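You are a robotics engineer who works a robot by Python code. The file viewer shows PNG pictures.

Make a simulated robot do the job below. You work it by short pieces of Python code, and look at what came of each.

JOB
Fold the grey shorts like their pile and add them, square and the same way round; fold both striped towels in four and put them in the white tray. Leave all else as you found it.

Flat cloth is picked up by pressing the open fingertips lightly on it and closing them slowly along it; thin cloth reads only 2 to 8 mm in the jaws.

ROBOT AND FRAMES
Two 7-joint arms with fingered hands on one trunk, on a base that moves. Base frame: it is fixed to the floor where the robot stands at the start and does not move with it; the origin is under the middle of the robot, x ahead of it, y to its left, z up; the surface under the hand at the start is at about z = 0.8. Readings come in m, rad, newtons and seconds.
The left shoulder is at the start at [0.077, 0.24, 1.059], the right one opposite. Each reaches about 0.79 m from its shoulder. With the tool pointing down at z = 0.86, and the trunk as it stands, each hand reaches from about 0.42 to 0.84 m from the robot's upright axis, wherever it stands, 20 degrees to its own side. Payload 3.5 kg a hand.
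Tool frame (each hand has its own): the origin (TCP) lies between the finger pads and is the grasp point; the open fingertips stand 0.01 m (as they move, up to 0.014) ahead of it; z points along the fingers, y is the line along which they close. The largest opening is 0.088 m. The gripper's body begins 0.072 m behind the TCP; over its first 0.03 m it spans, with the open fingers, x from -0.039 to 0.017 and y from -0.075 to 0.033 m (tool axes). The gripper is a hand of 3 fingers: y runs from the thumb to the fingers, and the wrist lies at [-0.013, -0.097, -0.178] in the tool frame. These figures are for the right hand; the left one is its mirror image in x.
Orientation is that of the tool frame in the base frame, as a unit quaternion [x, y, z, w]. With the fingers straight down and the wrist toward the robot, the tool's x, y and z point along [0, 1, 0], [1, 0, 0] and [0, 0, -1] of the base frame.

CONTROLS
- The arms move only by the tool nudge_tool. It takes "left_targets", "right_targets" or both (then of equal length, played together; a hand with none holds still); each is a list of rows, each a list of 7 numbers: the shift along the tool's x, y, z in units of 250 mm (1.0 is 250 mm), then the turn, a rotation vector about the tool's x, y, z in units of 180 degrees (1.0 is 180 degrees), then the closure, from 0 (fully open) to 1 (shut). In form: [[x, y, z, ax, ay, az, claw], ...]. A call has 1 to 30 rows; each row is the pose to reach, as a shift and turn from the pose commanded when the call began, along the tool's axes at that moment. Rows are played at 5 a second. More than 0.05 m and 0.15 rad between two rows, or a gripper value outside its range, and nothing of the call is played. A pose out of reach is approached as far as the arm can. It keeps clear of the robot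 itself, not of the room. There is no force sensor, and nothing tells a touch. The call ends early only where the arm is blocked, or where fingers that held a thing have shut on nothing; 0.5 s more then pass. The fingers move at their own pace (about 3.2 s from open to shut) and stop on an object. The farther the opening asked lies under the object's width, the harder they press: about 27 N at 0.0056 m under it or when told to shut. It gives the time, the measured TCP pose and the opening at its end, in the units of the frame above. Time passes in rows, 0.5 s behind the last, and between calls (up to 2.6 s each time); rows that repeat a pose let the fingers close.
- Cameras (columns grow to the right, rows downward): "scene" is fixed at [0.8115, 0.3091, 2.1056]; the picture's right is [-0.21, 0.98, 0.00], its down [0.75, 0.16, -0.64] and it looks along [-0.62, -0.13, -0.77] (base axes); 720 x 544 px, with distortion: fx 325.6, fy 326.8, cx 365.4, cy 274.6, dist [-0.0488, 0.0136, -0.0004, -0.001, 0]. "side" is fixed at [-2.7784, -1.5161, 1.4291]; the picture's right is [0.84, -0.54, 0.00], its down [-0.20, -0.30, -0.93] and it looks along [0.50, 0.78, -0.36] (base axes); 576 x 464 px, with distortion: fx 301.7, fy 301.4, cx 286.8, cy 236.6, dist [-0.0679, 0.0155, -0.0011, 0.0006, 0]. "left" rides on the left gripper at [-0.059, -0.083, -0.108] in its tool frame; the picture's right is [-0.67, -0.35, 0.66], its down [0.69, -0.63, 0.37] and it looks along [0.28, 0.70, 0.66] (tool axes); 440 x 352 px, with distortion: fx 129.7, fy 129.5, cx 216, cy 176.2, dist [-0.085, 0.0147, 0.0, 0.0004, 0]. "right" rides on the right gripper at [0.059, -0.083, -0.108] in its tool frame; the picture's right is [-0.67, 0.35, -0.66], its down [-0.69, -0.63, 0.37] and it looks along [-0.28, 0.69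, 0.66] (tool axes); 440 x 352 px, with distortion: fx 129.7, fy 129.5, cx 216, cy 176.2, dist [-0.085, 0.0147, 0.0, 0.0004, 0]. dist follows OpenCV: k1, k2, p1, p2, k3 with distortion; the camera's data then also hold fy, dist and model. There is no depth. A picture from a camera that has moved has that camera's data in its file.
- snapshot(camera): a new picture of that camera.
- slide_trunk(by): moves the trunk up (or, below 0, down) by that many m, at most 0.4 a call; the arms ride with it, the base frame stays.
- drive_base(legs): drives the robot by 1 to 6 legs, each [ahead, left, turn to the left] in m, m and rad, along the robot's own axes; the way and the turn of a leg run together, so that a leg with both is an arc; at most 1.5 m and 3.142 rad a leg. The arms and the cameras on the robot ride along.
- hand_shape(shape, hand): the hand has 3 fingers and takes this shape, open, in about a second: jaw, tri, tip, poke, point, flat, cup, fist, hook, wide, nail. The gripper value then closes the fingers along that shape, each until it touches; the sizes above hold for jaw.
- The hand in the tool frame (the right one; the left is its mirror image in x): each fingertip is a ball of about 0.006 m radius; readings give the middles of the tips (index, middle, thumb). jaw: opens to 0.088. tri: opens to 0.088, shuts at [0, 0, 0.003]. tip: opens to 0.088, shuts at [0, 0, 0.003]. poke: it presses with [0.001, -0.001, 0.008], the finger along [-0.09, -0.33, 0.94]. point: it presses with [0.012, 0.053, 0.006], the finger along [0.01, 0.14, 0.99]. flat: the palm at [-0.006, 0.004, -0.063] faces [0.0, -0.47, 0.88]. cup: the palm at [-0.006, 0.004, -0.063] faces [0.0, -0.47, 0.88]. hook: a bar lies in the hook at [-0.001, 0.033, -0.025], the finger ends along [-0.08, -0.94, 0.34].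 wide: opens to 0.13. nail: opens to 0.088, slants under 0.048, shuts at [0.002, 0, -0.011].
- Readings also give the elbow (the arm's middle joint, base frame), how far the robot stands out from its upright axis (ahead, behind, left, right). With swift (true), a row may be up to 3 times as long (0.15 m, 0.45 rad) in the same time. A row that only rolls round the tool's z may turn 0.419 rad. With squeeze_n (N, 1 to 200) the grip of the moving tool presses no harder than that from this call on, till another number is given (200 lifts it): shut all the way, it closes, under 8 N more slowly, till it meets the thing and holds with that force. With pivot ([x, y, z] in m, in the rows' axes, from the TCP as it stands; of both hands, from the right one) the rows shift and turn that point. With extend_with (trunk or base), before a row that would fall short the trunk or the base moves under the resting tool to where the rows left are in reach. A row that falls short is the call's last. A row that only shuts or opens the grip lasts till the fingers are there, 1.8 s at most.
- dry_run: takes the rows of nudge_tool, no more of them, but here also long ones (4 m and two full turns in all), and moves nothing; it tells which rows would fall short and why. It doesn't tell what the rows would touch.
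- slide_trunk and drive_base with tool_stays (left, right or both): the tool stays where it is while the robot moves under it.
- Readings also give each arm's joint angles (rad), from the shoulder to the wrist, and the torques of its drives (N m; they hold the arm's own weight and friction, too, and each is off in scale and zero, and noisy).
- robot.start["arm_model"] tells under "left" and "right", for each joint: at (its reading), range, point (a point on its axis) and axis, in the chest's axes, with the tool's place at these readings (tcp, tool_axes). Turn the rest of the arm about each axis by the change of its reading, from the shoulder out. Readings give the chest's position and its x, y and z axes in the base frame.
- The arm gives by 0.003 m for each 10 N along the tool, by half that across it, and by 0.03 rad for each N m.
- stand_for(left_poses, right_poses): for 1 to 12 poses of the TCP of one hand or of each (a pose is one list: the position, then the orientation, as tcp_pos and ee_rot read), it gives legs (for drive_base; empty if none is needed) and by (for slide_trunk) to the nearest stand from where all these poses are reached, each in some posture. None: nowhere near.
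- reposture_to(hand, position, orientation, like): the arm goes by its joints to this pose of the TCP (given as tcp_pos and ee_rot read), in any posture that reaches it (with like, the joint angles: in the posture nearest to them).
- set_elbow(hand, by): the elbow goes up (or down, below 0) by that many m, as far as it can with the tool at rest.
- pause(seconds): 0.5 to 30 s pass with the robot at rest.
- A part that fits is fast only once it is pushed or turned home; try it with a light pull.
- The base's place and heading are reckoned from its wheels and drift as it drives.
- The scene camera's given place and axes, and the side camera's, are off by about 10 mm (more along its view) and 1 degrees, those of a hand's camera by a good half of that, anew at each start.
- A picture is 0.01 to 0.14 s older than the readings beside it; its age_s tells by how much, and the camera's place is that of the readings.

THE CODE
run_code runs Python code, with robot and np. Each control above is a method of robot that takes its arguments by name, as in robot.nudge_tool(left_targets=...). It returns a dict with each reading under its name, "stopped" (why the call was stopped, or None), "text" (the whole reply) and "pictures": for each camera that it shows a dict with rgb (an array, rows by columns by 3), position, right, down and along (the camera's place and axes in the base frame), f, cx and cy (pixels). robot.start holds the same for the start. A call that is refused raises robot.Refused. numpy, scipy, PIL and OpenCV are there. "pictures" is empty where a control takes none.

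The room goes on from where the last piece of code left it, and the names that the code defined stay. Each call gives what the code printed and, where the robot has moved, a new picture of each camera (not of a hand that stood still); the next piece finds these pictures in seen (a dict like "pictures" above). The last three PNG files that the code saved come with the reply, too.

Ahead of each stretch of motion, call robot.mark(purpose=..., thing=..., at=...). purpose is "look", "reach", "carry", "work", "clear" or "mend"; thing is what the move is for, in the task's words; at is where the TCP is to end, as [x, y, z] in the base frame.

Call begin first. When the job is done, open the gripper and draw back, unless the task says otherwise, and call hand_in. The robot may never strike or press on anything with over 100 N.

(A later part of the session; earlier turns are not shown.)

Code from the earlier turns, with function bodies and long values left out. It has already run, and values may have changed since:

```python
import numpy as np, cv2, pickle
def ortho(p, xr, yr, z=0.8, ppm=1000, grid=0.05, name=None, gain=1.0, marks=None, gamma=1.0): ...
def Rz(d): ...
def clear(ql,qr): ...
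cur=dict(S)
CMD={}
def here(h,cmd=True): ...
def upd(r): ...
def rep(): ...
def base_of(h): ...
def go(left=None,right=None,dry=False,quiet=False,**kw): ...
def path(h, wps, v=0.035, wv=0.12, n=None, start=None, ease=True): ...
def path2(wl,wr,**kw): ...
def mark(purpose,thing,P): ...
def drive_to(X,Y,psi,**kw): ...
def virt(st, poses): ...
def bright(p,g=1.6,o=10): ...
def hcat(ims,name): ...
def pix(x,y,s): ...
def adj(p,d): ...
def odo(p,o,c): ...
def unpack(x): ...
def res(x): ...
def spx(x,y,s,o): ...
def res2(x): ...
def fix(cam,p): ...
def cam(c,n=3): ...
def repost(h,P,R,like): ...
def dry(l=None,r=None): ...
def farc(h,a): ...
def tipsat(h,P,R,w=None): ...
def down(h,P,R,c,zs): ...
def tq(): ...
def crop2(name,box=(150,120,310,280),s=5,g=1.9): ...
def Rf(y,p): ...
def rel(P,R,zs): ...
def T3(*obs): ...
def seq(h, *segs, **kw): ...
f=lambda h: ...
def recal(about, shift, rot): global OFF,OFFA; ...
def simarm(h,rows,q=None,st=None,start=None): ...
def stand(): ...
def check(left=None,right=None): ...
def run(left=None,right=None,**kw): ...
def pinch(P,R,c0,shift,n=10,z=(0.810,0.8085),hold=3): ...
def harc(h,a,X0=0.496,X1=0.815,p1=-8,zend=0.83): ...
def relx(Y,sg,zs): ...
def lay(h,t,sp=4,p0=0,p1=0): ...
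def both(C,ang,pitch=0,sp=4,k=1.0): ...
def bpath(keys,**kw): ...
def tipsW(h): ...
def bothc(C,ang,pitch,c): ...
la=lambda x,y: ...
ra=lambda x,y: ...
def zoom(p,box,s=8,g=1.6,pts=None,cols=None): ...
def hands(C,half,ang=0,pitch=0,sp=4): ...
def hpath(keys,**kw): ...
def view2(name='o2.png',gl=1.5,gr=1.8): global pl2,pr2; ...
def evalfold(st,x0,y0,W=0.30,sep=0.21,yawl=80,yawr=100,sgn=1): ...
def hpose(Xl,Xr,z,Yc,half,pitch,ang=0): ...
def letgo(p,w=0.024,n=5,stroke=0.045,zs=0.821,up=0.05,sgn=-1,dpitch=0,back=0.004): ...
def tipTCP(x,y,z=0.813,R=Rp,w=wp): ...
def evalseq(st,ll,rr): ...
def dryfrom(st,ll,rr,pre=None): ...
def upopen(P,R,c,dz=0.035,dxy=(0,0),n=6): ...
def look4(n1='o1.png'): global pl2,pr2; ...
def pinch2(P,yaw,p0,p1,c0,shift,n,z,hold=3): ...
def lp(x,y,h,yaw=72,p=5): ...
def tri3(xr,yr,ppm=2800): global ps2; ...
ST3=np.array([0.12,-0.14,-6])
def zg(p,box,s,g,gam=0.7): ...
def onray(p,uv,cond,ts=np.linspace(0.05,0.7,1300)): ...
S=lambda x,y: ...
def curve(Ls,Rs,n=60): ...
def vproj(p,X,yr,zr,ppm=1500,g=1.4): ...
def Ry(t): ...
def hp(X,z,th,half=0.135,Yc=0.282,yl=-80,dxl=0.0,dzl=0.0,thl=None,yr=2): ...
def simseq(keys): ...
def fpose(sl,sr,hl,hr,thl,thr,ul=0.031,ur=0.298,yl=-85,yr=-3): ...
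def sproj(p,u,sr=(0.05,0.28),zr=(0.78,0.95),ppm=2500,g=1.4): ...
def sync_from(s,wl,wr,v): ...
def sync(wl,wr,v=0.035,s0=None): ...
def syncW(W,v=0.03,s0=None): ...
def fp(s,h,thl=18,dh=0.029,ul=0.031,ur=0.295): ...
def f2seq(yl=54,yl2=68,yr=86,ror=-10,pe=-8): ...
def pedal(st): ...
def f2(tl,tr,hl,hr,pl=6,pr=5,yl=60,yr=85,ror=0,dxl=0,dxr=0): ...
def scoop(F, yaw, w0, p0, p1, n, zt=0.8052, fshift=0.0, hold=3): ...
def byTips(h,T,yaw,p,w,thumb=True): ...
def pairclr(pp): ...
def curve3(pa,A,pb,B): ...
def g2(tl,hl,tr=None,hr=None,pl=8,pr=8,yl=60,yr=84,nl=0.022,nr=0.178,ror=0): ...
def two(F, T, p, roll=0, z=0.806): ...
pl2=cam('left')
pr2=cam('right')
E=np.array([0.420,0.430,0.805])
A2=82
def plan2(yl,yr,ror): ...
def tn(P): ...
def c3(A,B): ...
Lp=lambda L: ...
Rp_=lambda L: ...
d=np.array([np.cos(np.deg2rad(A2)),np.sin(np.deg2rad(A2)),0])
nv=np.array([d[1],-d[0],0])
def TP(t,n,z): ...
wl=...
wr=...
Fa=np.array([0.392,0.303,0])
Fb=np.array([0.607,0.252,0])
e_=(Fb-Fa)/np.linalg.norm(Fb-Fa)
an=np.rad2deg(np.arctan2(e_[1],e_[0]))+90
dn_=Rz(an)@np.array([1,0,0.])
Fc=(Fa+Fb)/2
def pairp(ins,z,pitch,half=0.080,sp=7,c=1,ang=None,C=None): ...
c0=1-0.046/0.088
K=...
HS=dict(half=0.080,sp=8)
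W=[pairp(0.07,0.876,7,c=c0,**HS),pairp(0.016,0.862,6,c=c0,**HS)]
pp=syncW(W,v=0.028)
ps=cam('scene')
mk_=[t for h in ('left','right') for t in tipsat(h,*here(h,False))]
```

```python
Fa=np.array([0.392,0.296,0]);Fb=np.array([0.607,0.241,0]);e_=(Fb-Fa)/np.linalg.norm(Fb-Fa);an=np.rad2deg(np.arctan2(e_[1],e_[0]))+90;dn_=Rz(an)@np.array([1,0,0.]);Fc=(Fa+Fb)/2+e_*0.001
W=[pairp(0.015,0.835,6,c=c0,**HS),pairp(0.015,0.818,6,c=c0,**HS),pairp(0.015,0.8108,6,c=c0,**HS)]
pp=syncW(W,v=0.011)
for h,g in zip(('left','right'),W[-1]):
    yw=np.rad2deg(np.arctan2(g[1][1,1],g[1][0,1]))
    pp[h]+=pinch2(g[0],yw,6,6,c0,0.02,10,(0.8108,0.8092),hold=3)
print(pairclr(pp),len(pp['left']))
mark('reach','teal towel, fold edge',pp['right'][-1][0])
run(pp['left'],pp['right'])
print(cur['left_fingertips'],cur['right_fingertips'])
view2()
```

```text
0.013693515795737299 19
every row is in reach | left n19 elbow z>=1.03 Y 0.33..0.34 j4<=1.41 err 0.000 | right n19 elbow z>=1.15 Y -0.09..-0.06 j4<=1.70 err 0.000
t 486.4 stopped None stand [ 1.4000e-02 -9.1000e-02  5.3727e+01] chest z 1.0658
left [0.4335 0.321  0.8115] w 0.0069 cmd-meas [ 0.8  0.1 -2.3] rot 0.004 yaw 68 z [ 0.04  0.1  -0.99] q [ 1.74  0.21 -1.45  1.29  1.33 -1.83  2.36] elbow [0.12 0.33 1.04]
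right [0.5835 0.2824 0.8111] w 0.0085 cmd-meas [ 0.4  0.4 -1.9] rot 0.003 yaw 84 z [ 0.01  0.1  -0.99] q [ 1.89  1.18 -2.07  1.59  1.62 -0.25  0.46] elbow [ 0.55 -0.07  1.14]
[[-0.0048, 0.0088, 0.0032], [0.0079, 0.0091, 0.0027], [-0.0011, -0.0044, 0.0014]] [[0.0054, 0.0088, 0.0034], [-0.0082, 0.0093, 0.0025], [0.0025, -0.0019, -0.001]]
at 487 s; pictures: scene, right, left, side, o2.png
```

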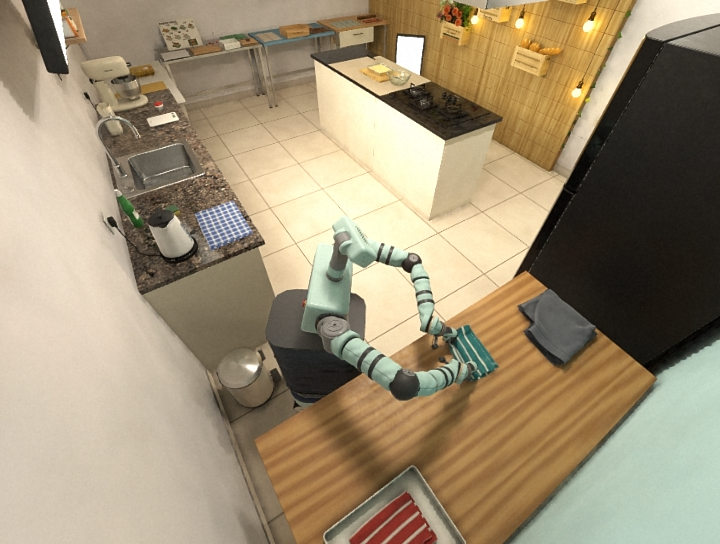

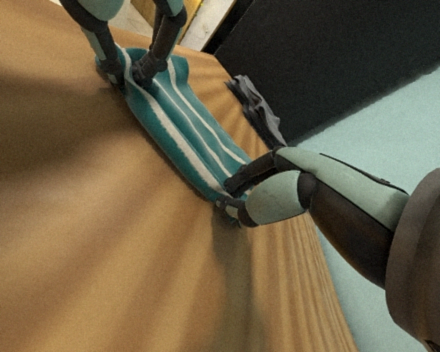

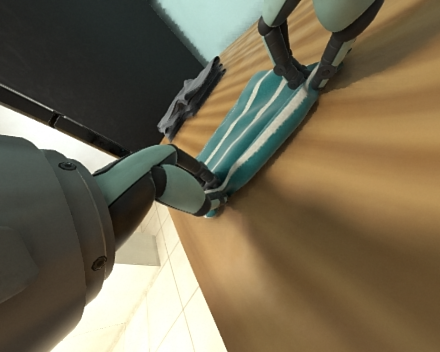

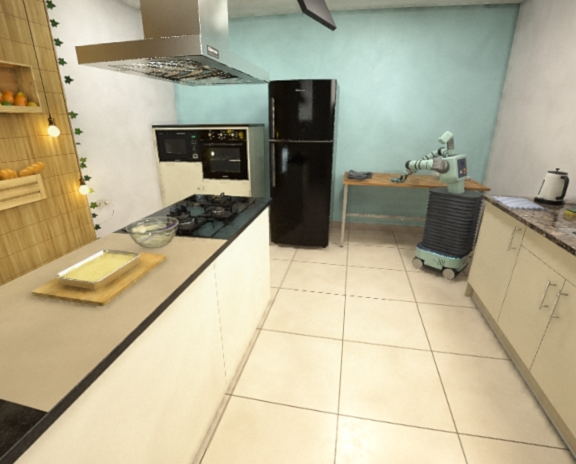

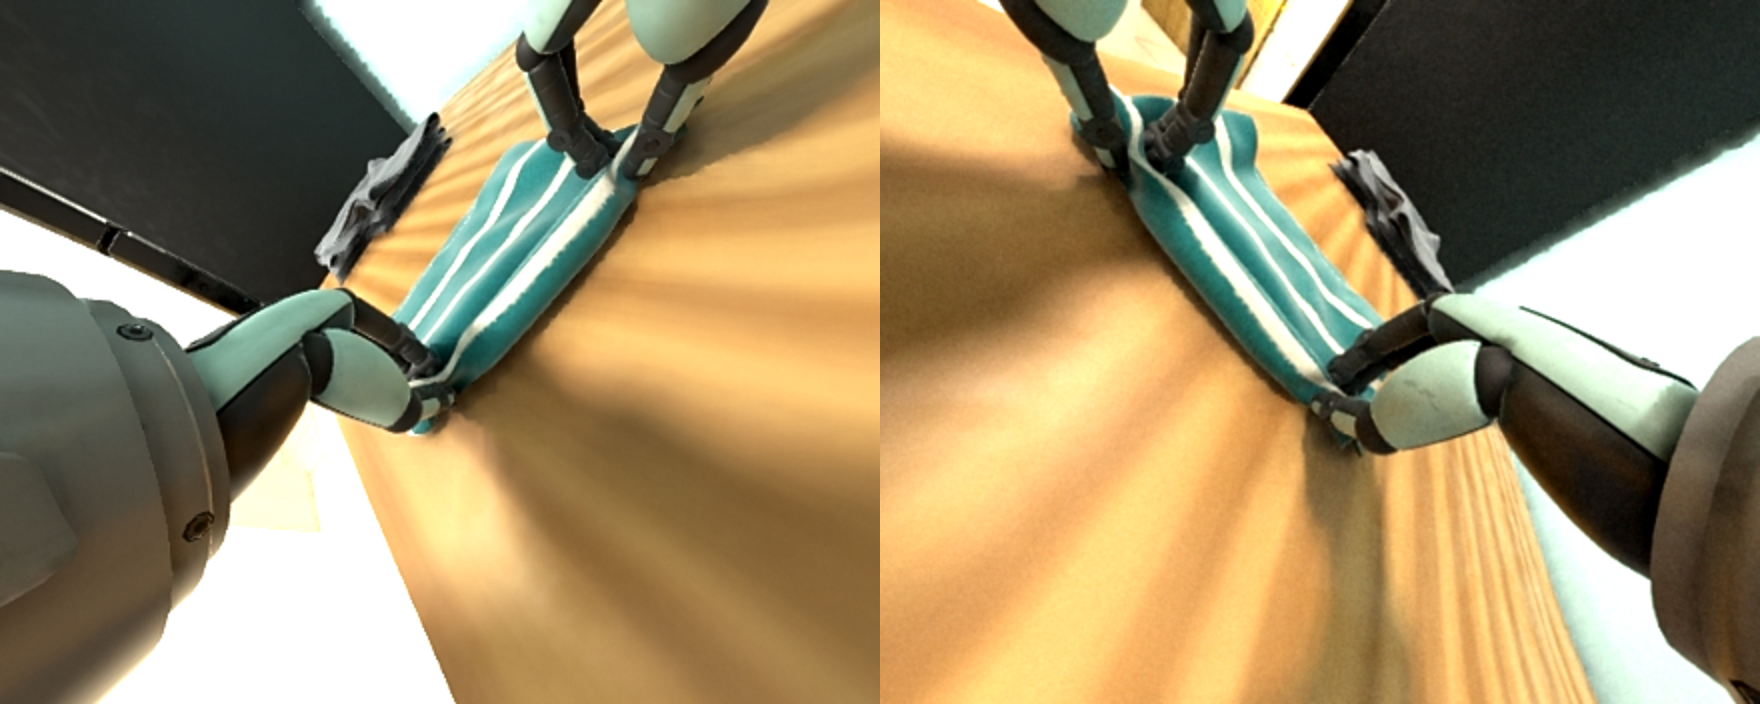

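```python
W=[pairp(0.05,0.828,7,**HS),pairp(0.085,0.865,8,**HS),pairp(0.118,0.90,9,**HS)]
pp=syncW(W,v=0.016);print(pairclr(pp),len(pp['left']))
mark('carry','teal towel',W[-1][1][0])
run(pp['left'],pp['right'])
view2()
```

```text
0.01588065210993285 9
every row is in reach | left n9 elbow z>=1.03 Y 0.33..0.34 j4<=1.30 err 0.000 | right n9 elbow z>=1.13 Y -0.07..-0.03 j4<=1.58 err 0.000
t 488.8 stopped None stand [ 1.5000e-02 -9.0000e-02  5.3727e+01] chest z 1.0657
left [0.4526 0.4026 0.8996] w 0.0066 cmd-meas [-0.4 -0.2  0.4] rot 0.004 yaw 68 z [ 0.06  0.14 -0.99] q [ 1.84  0.3  -1.34  1.13  1.34 -1.75  2.07] elbow [0.11 0.34 1.08]
right [0.6068 0.3622 0.9004] w 0.007 cmd-meas [ 0.4  0.6 -0.4] rot 0.004 yaw 84 z [ 0.02  0.16 -0.99] q [ 1.87  1.07 -1.77  1.28  2.06 -0.55  0.13] elbow [ 0.54 -0.04  1.14]
at 489 s; pictures: scene, right, left, side, o2.png
```

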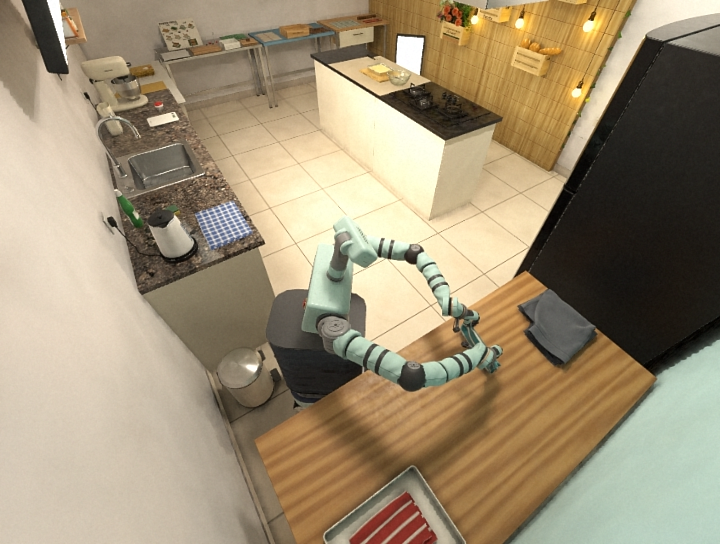

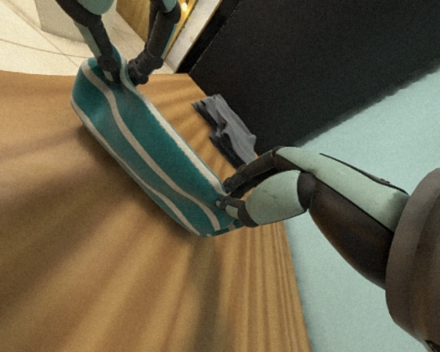

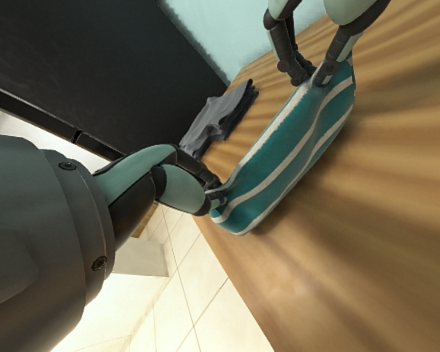

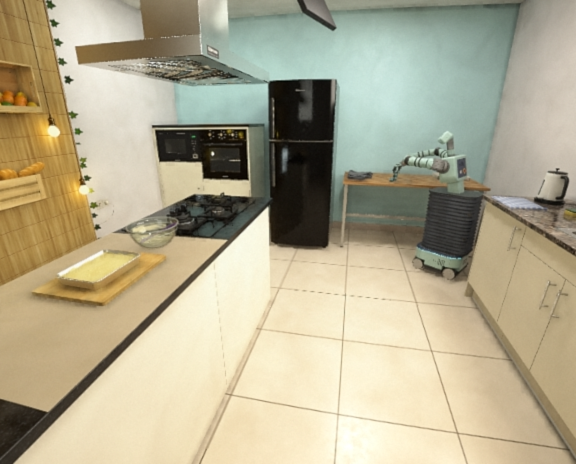

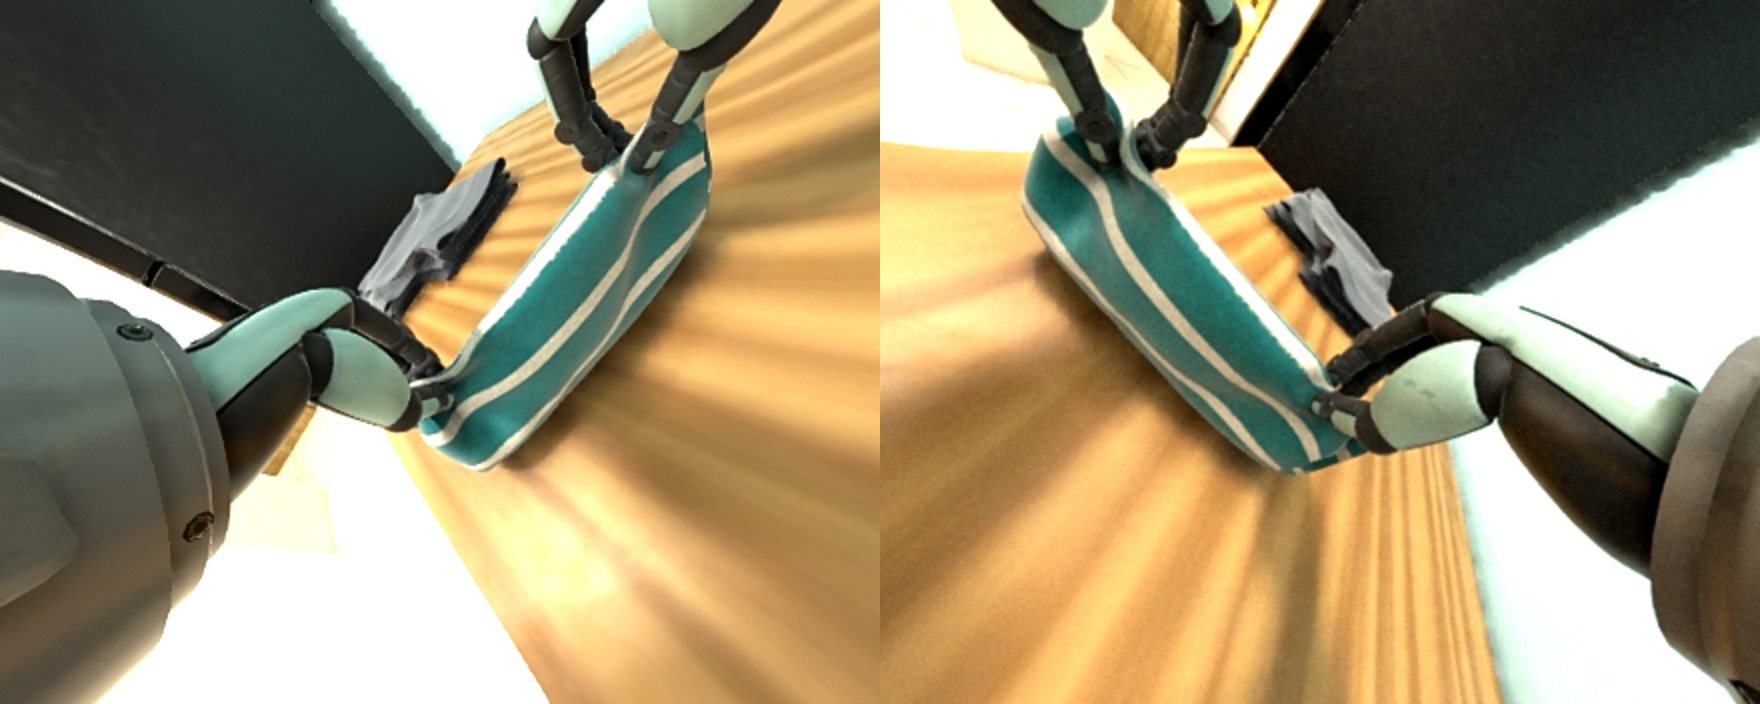

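```python
pl2=cam('left',6);pr2=cam('right',6);ps=cam('scene',6)
hcat([zg(pl2,(290,30,380,140),8,1.6),zg(pr2,(180,170,270,250),10,2.2)],'l.png')
zg(ps,(440,310,520,390),10,1.4).save('s.png')
```

```text
at 489 s; pictures: l.png, s.png
```

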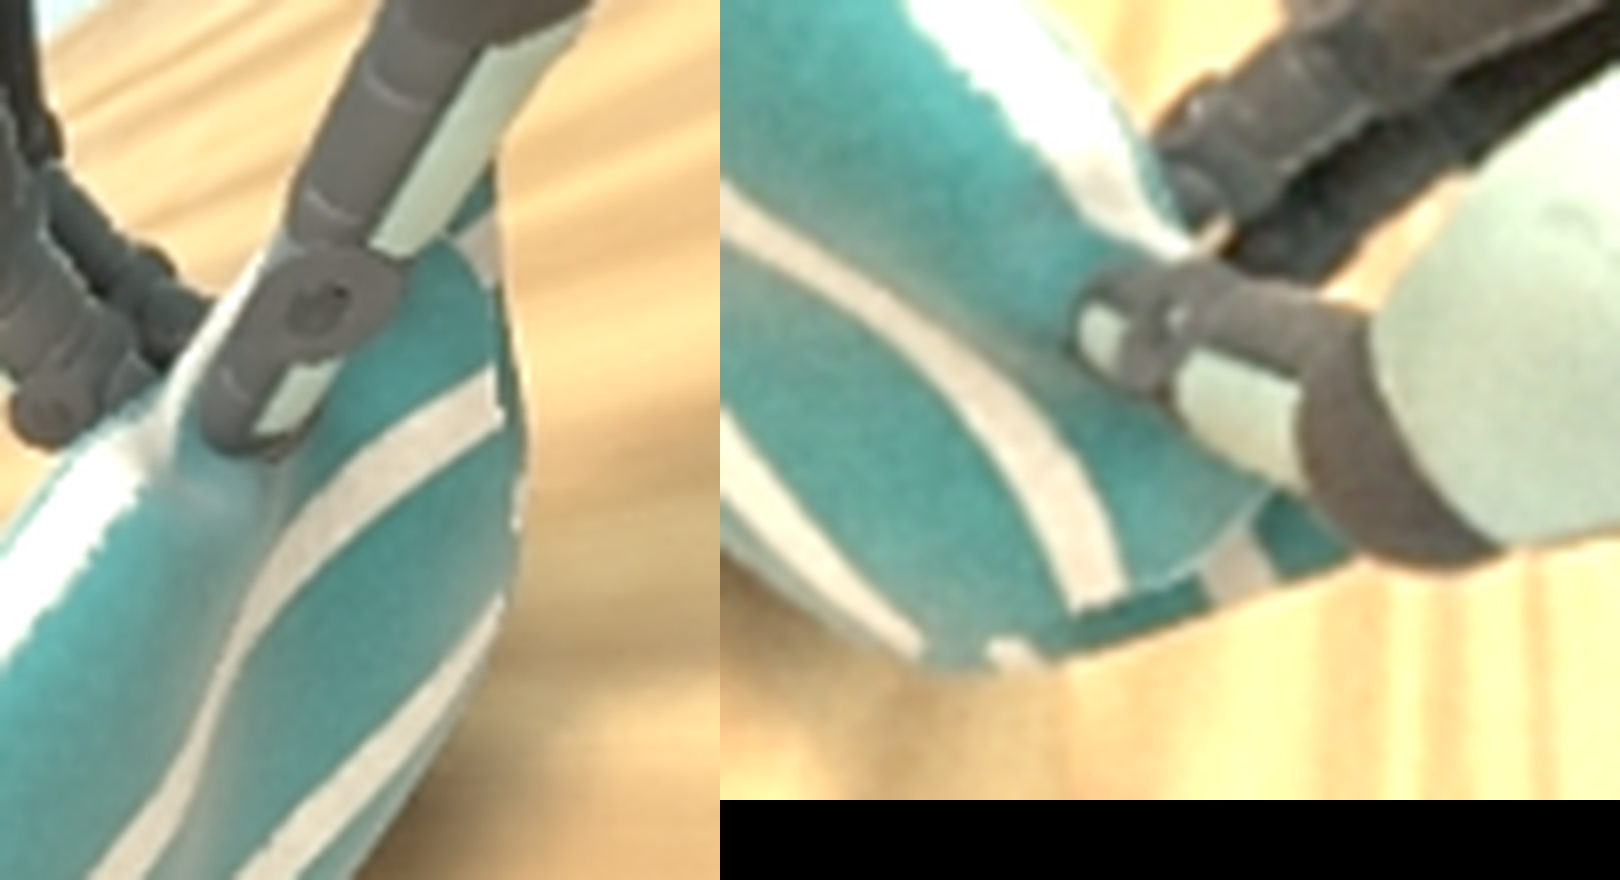

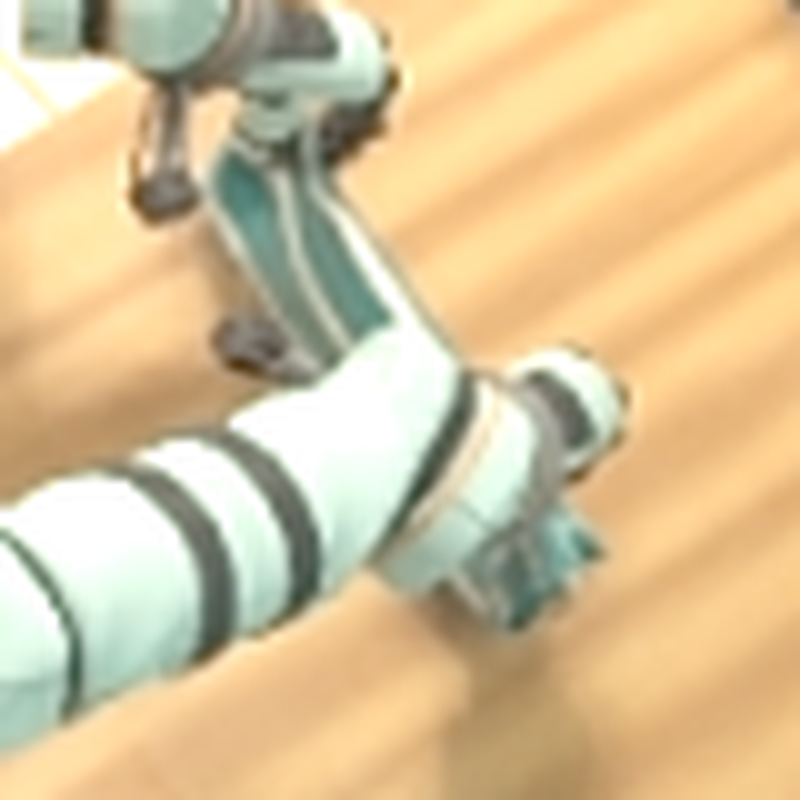

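```python
W=[pairp(0.142,0.935,10,**HS),pairp(0,0,12,ang=an-4,C=(0.539,0.432,0.975),**HS),pairp(0,0,15,ang=60,C=(0.540,0.46,1.02),**HS)]
pp=syncW(W,v=0.018);print(pairclr(pp),len(pp['left']))
mark('carry','teal towel',W[-1][1][0])
run(pp['left'],pp['right'])
view2()
ps=cam('scene',6);sd=cam('side',6)
hcat([zg(ps,(440,300,530,400),8,1.3),zg(sd,(370,140,450,200),12,1.3)],'s.png')
```

```text
0.020814515688111296 10
every row is in reach | left n10 elbow z>=1.08 Y 0.34..0.36 j4<=1.14 err 0.000 | right n10 elbow z>=1.13 Y -0.03..0.01 j4<=1.24 err 0.000
t 492.1 stopped None stand [ 1.4000e-02 -8.9000e-02  5.3727e+01] chest z 1.0672
left [0.4704 0.5009 1.0194] w 0.0066 cmd-meas [ 0.3 -0.9  0.6] rot 0.007 yaw 52 z [ 0.15  0.2  -0.97] q [ 1.95  0.4  -1.22  0.87  1.3  -1.35  1.35] elbow [0.09 0.35 1.13]
right [0.6084 0.4207 1.0203] w 0.0069 cmd-meas [ 0.9 -0.7 -0.3] rot 0.005 yaw 68 z [ 0.1   0.24 -0.97] q [ 2.17  0.91 -1.96  1.11  1.96 -0.63  0.62] elbow [0.5 0.  1.2]
at 494 s; pictures: scene, right, left, side, o2.png, s.png
```

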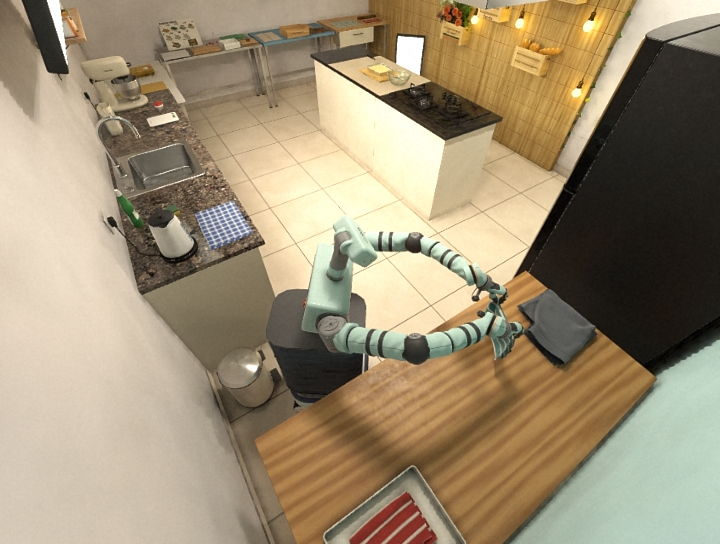

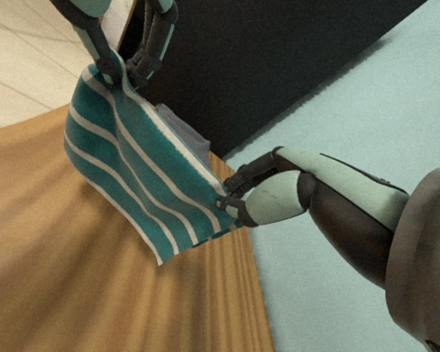

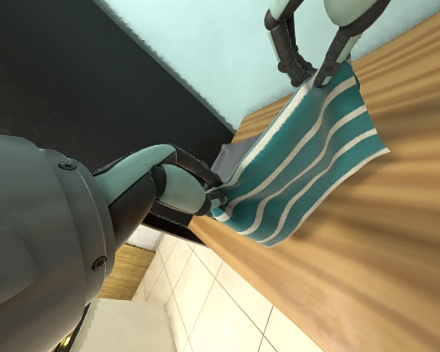

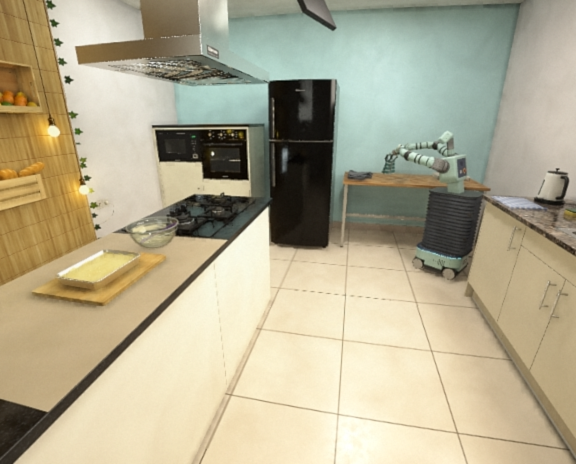

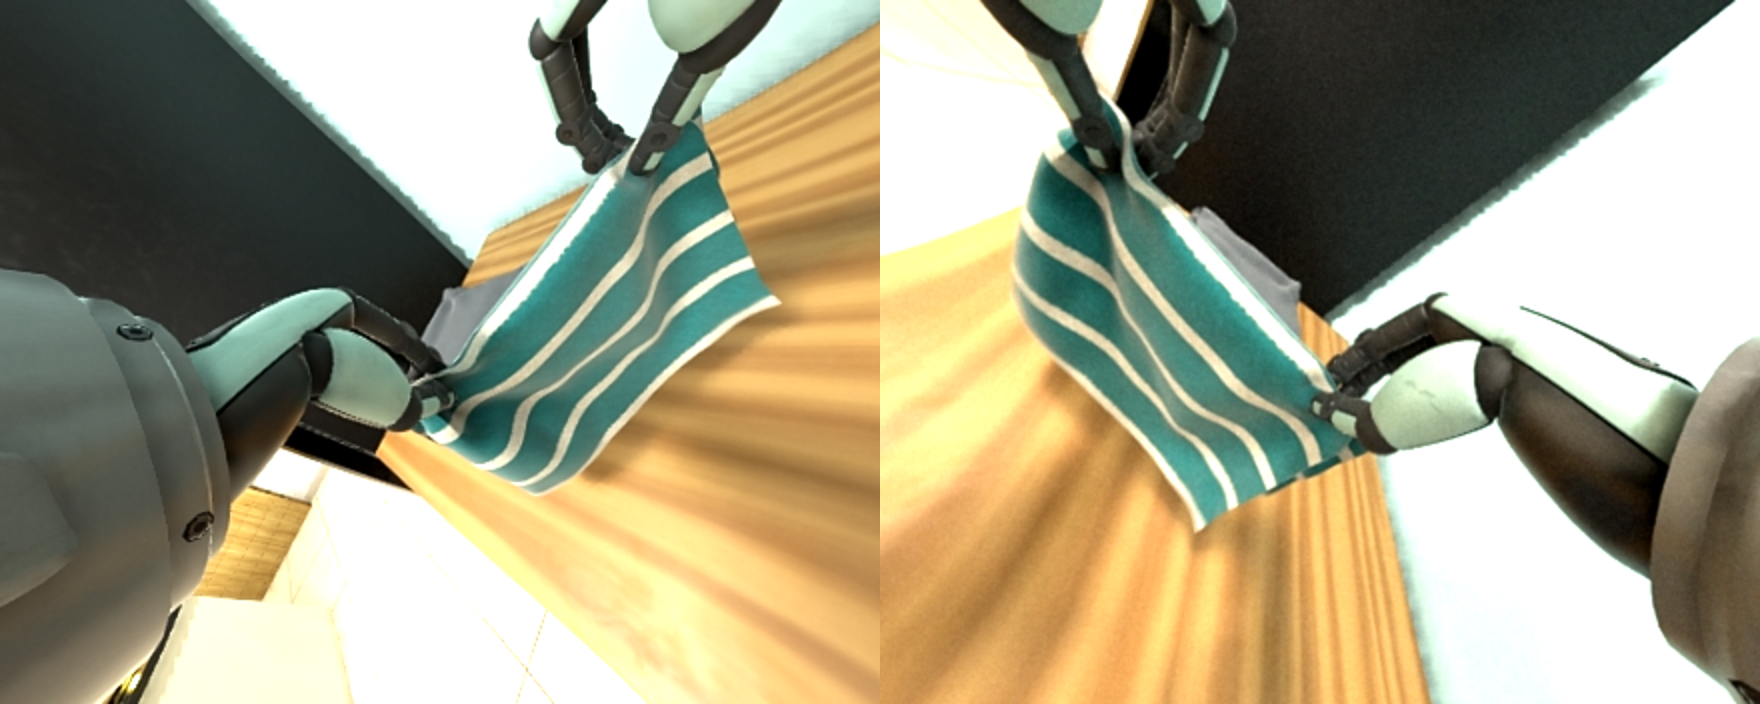

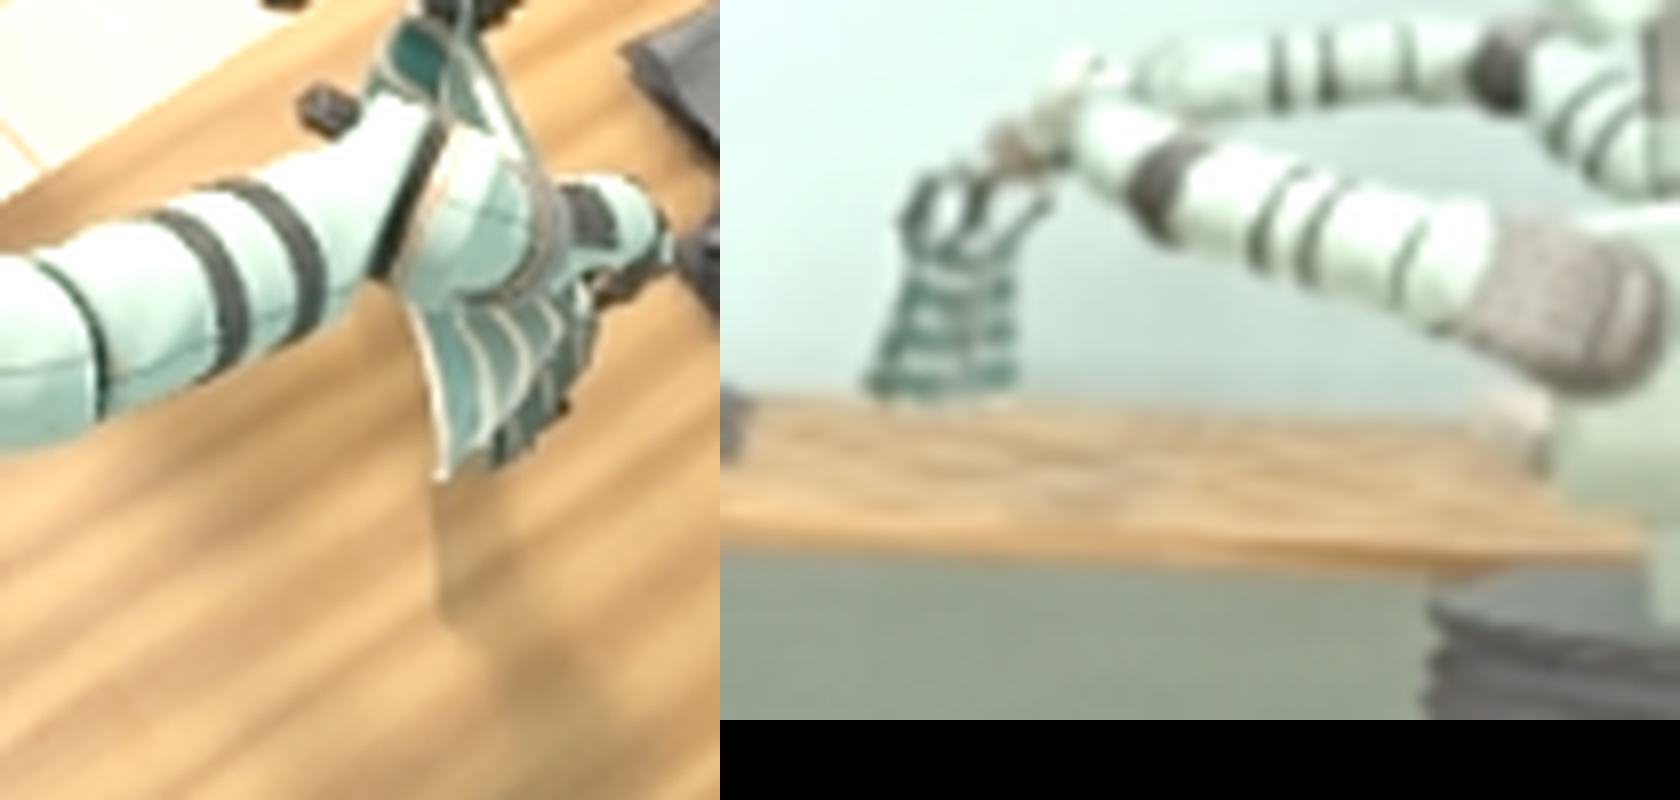

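```python
print(T3((pl2,(779/2,301/2)),(pr2,((1199-880)/2,530/2))), T3((pl2,(538/2,492/2)),(pr2,((1030-880)/2,328/2))))
mark('carry','teal towel to the white tray',(0.88,-0.38,1.02))
drive_to(*ST3);CMD.clear();rep()
view2()
ps=cam('scene',4);ortho(ps,(0.6,1.05),(-0.55,0.0),z=0.825,ppm=1800,gain=1.2,grid=0.02,name='o.png')
```

```text
(array([0.6199, 0.3824, 0.8776]), [array([0.8, 0.2]), array([ 0.3, -0.5])]) (array([0.4387, 0.5672, 0.7732]), [array([1.8, 1.6]), array([ 2.3, -1.6])])
t 497.1 stopped None stand [ 0.121 -0.145 -5.273] chest z 1.0671
left [ 0.8616 -0.2325  1.0193] w 0.0058 cmd-meas [-0.7 -4.2  0.7] rot 0.008 yaw -7 z [ 0.26 -0.03 -0.97] q [ 1.95  0.4  -1.22  0.87  1.3  -1.35  1.35] elbow [0.54 0.02 1.13]
right [ 0.8646 -0.3916  1.0199] w 0.0048 cmd-meas [-1.6 -5.1  0.1] rot 0.005 yaw 9 z [ 0.25  0.04 -0.97] q [ 2.17  0.91 -1.96  1.11  1.96 -0.63  0.62] elbow [ 0.45 -0.51  1.2 ]
t 497.1 stopped None stand [ 0.121 -0.145 -5.273] chest z 1.0671
left [ 0.8616 -0.2325  1.0193] w 0.0058  yaw -7 z [ 0.26 -0.03 -0.97] q [ 1.95  0.4  -1.22  0.87  1.3  -1.35  1.35] elbow [0.54 0.02 1.13]
right [ 0.8646 -0.3916  1.0199] w 0.0048  yaw 9 z [ 0.25  0.04 -0.97] q [ 2.17  0.91 -1.96  1.11  1.96 -0.63  0.62] elbow [ 0.45 -0.51  1.2 ]
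at 498 s; pictures: scene, right, left, side, o2.png, o.png
```

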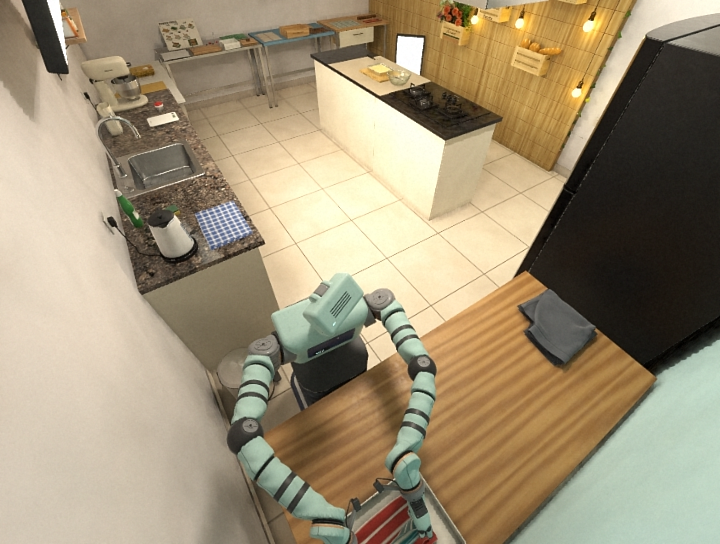

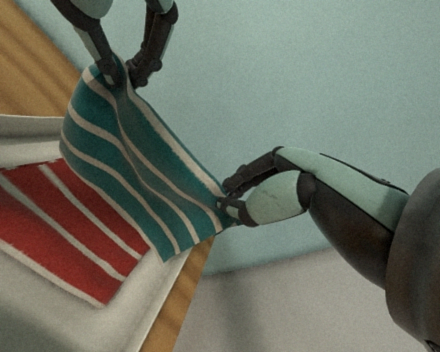

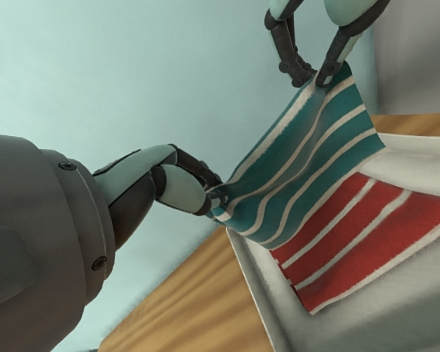

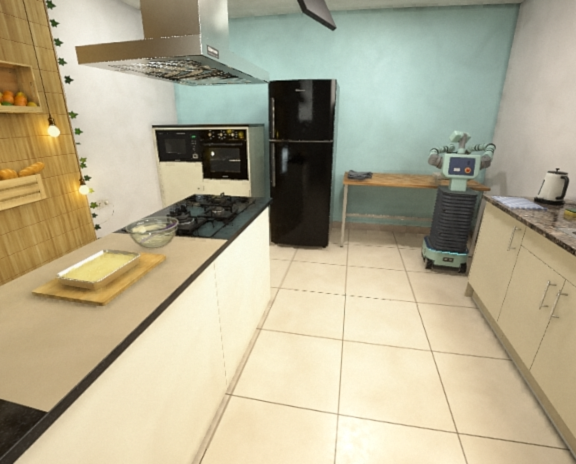

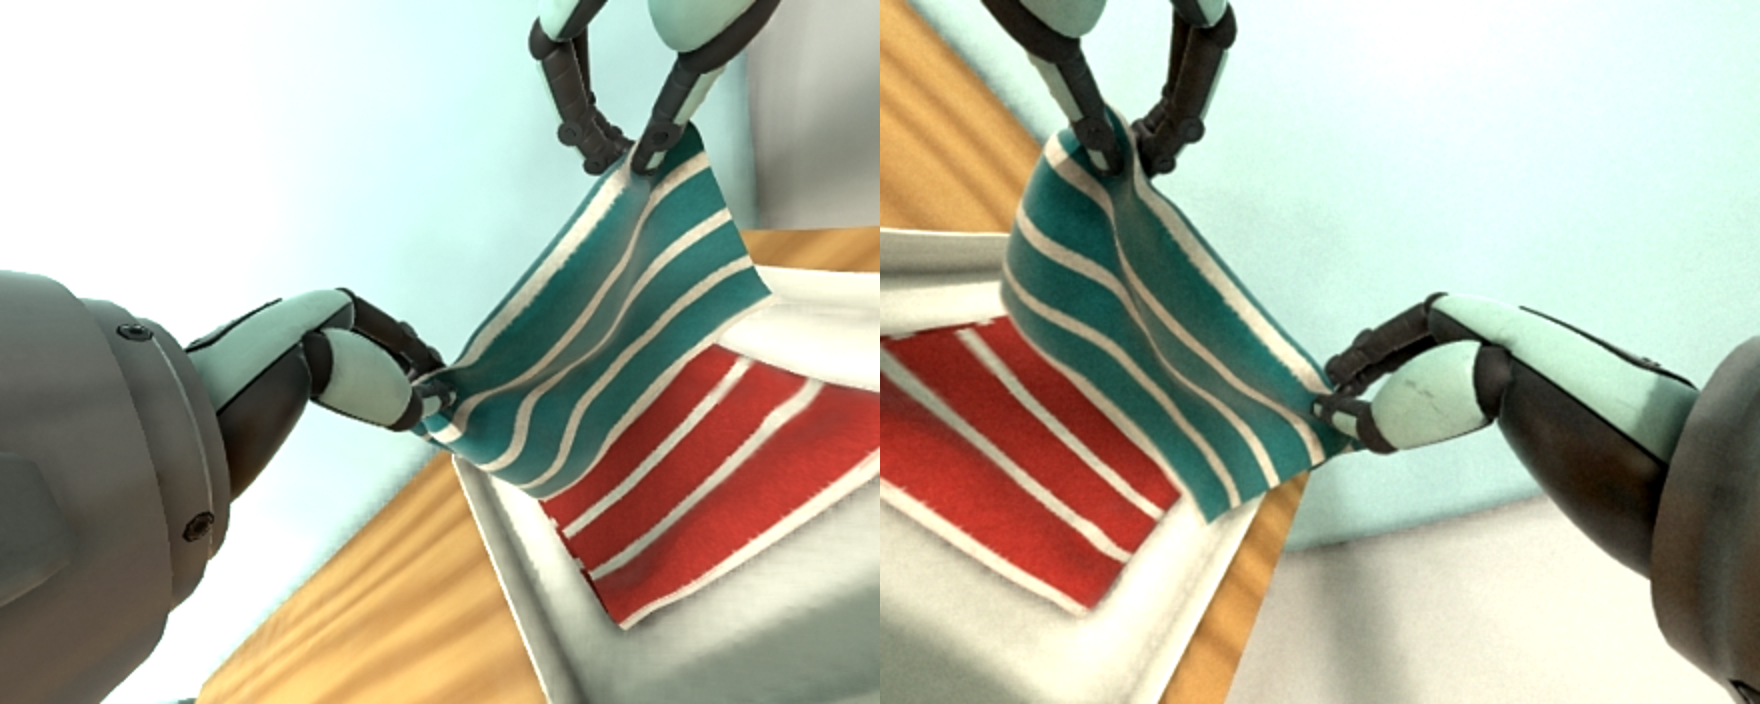

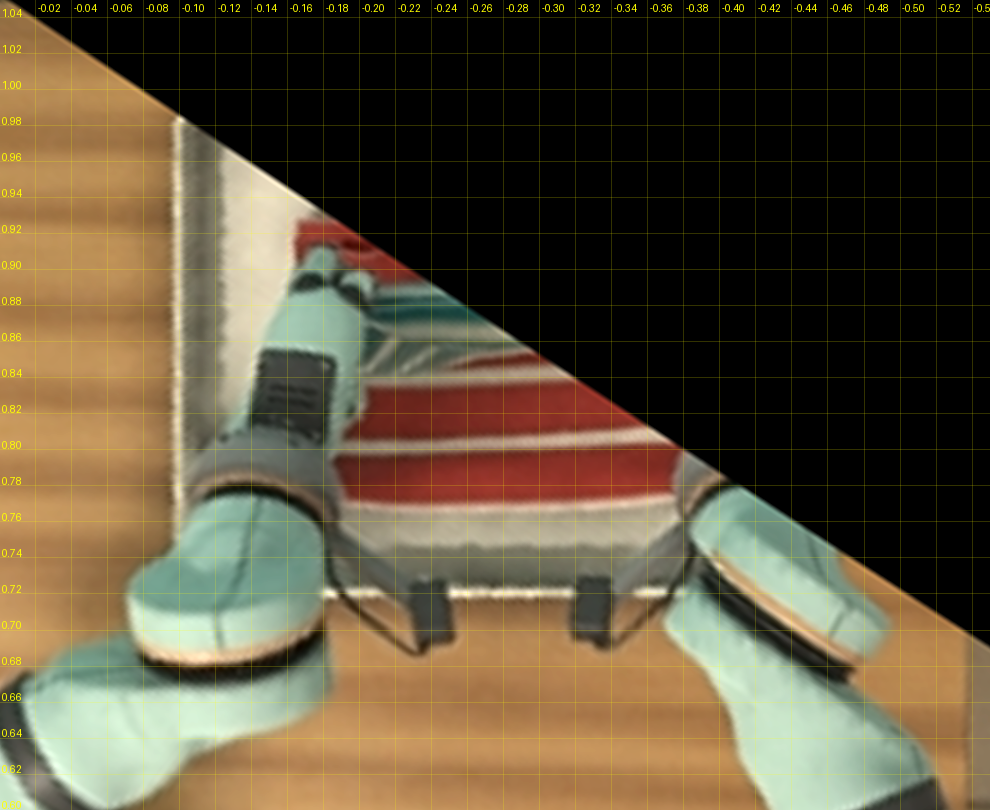

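```python
pl2=cam('left',6);pr2=cam('right',6)
hcat([zg(pl2,(300,30,400,170),6,1.9),zg(pr2,(150,170,270,280),8,2.6)],'l.png')
hcat([ortho(pl2,(0.68,1.04),(-0.52,-0.04),z=0.82,ppm=1800,gain=1.3,grid=0.02),ortho(pr2,(0.68,1.04),(-0.52,-0.04),z=0.82,ppm=1800,gain=1.8,grid=0.02)],'o.png')
print(T3((pl2,(772/2,295/2)),(pr2,((1209-880)/2,525/2))))
print(cur['left_fingertips'],cur['right_fingertips'])
```

```text
(array([ 0.846 , -0.4272,  0.8744]), [array([0.1, 0. ]), array([ 0., -0.])])
[[-0.0065, 0.0095, 0.0033], [0.0084, 0.0077, 0.0023], [-0.0022, -0.0026, 0.0004]] [[0.0046, 0.0086, 0.0033], [-0.0095, 0.0094, 0.0042], [0.0005, -0.0031, -0.0001]]
at 498 s; pictures: l.png, o.png
```

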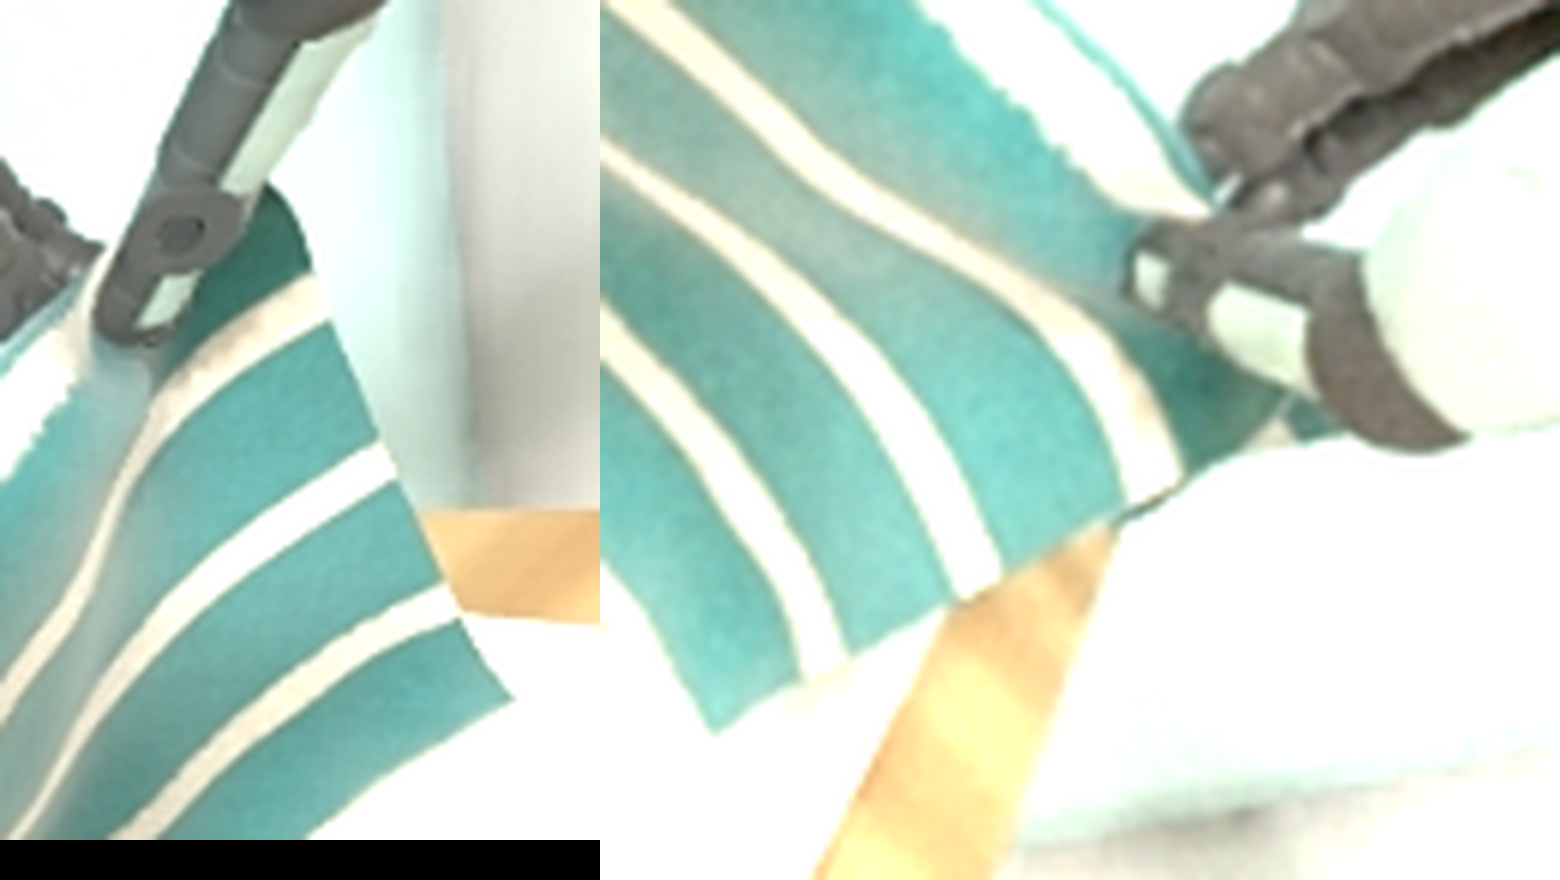

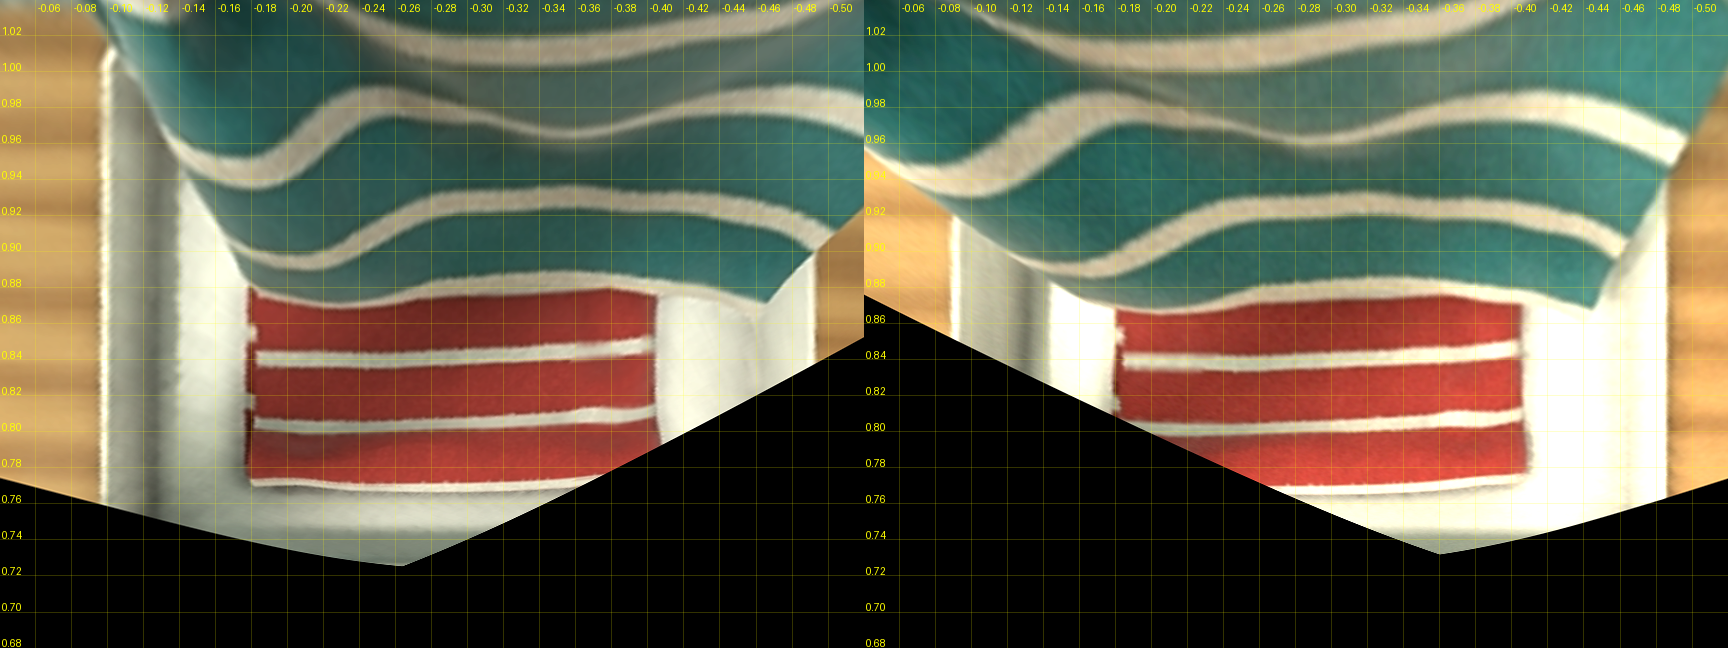

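```python
YC_=-0.291
K=[((0.905,-0.298,1.012),20),((0.942,YC_,0.992),24),((0.916,YC_,0.963),23),((0.875,YC_,0.932),19)]
K2=[((0.835,YC_,0.895),16),((0.802,YC_,0.862),14),((0.787,YC_,0.843),12)]
W=[pairp(0,0,p,ang=1,C=C,**HS) for C,p in K];W2=[pairp(0,0,p,ang=1,C=C,**HS) for C,p in K2]
pp=syncW(W,v=0.014);p2=syncW(W2,v=0.014,s0=pp);print(pairclr(p2),len(pp['left']))
if check(p2['left'],p2['right']):
    mark('carry','teal towel onto the red one in the tray',W2[-1][1][0])
    go(pp['left'],pp['right'])
    view2()
    ps=cam('scene',4);hcat([ortho(ps,(0.68,1.04),(-0.52,-0.04),z=0.83,ppm=1800,gain=1.2,grid=0.02),ortho(pl2,(0.68,1.04),(-0.52,-0.04),z=0.825,ppm=1800,gain=1.3,grid=0.02)],'o.png')
```

```text
0.022003356546730912 15
left hand would fall short: row 7 (row 7: the arm is stretched; short by 0.008 m and 0.017 rad; another posture of the arm reaches the last pose | left n26 elbow z>=1.04 Y -0.04..0.08 j4<=1.41 err 0.000 | right n26 elbow z>=1.12 Y -0.54..-0.45 j4<=1.56 err 0.000
at 498 s; pictures: scene, side
```

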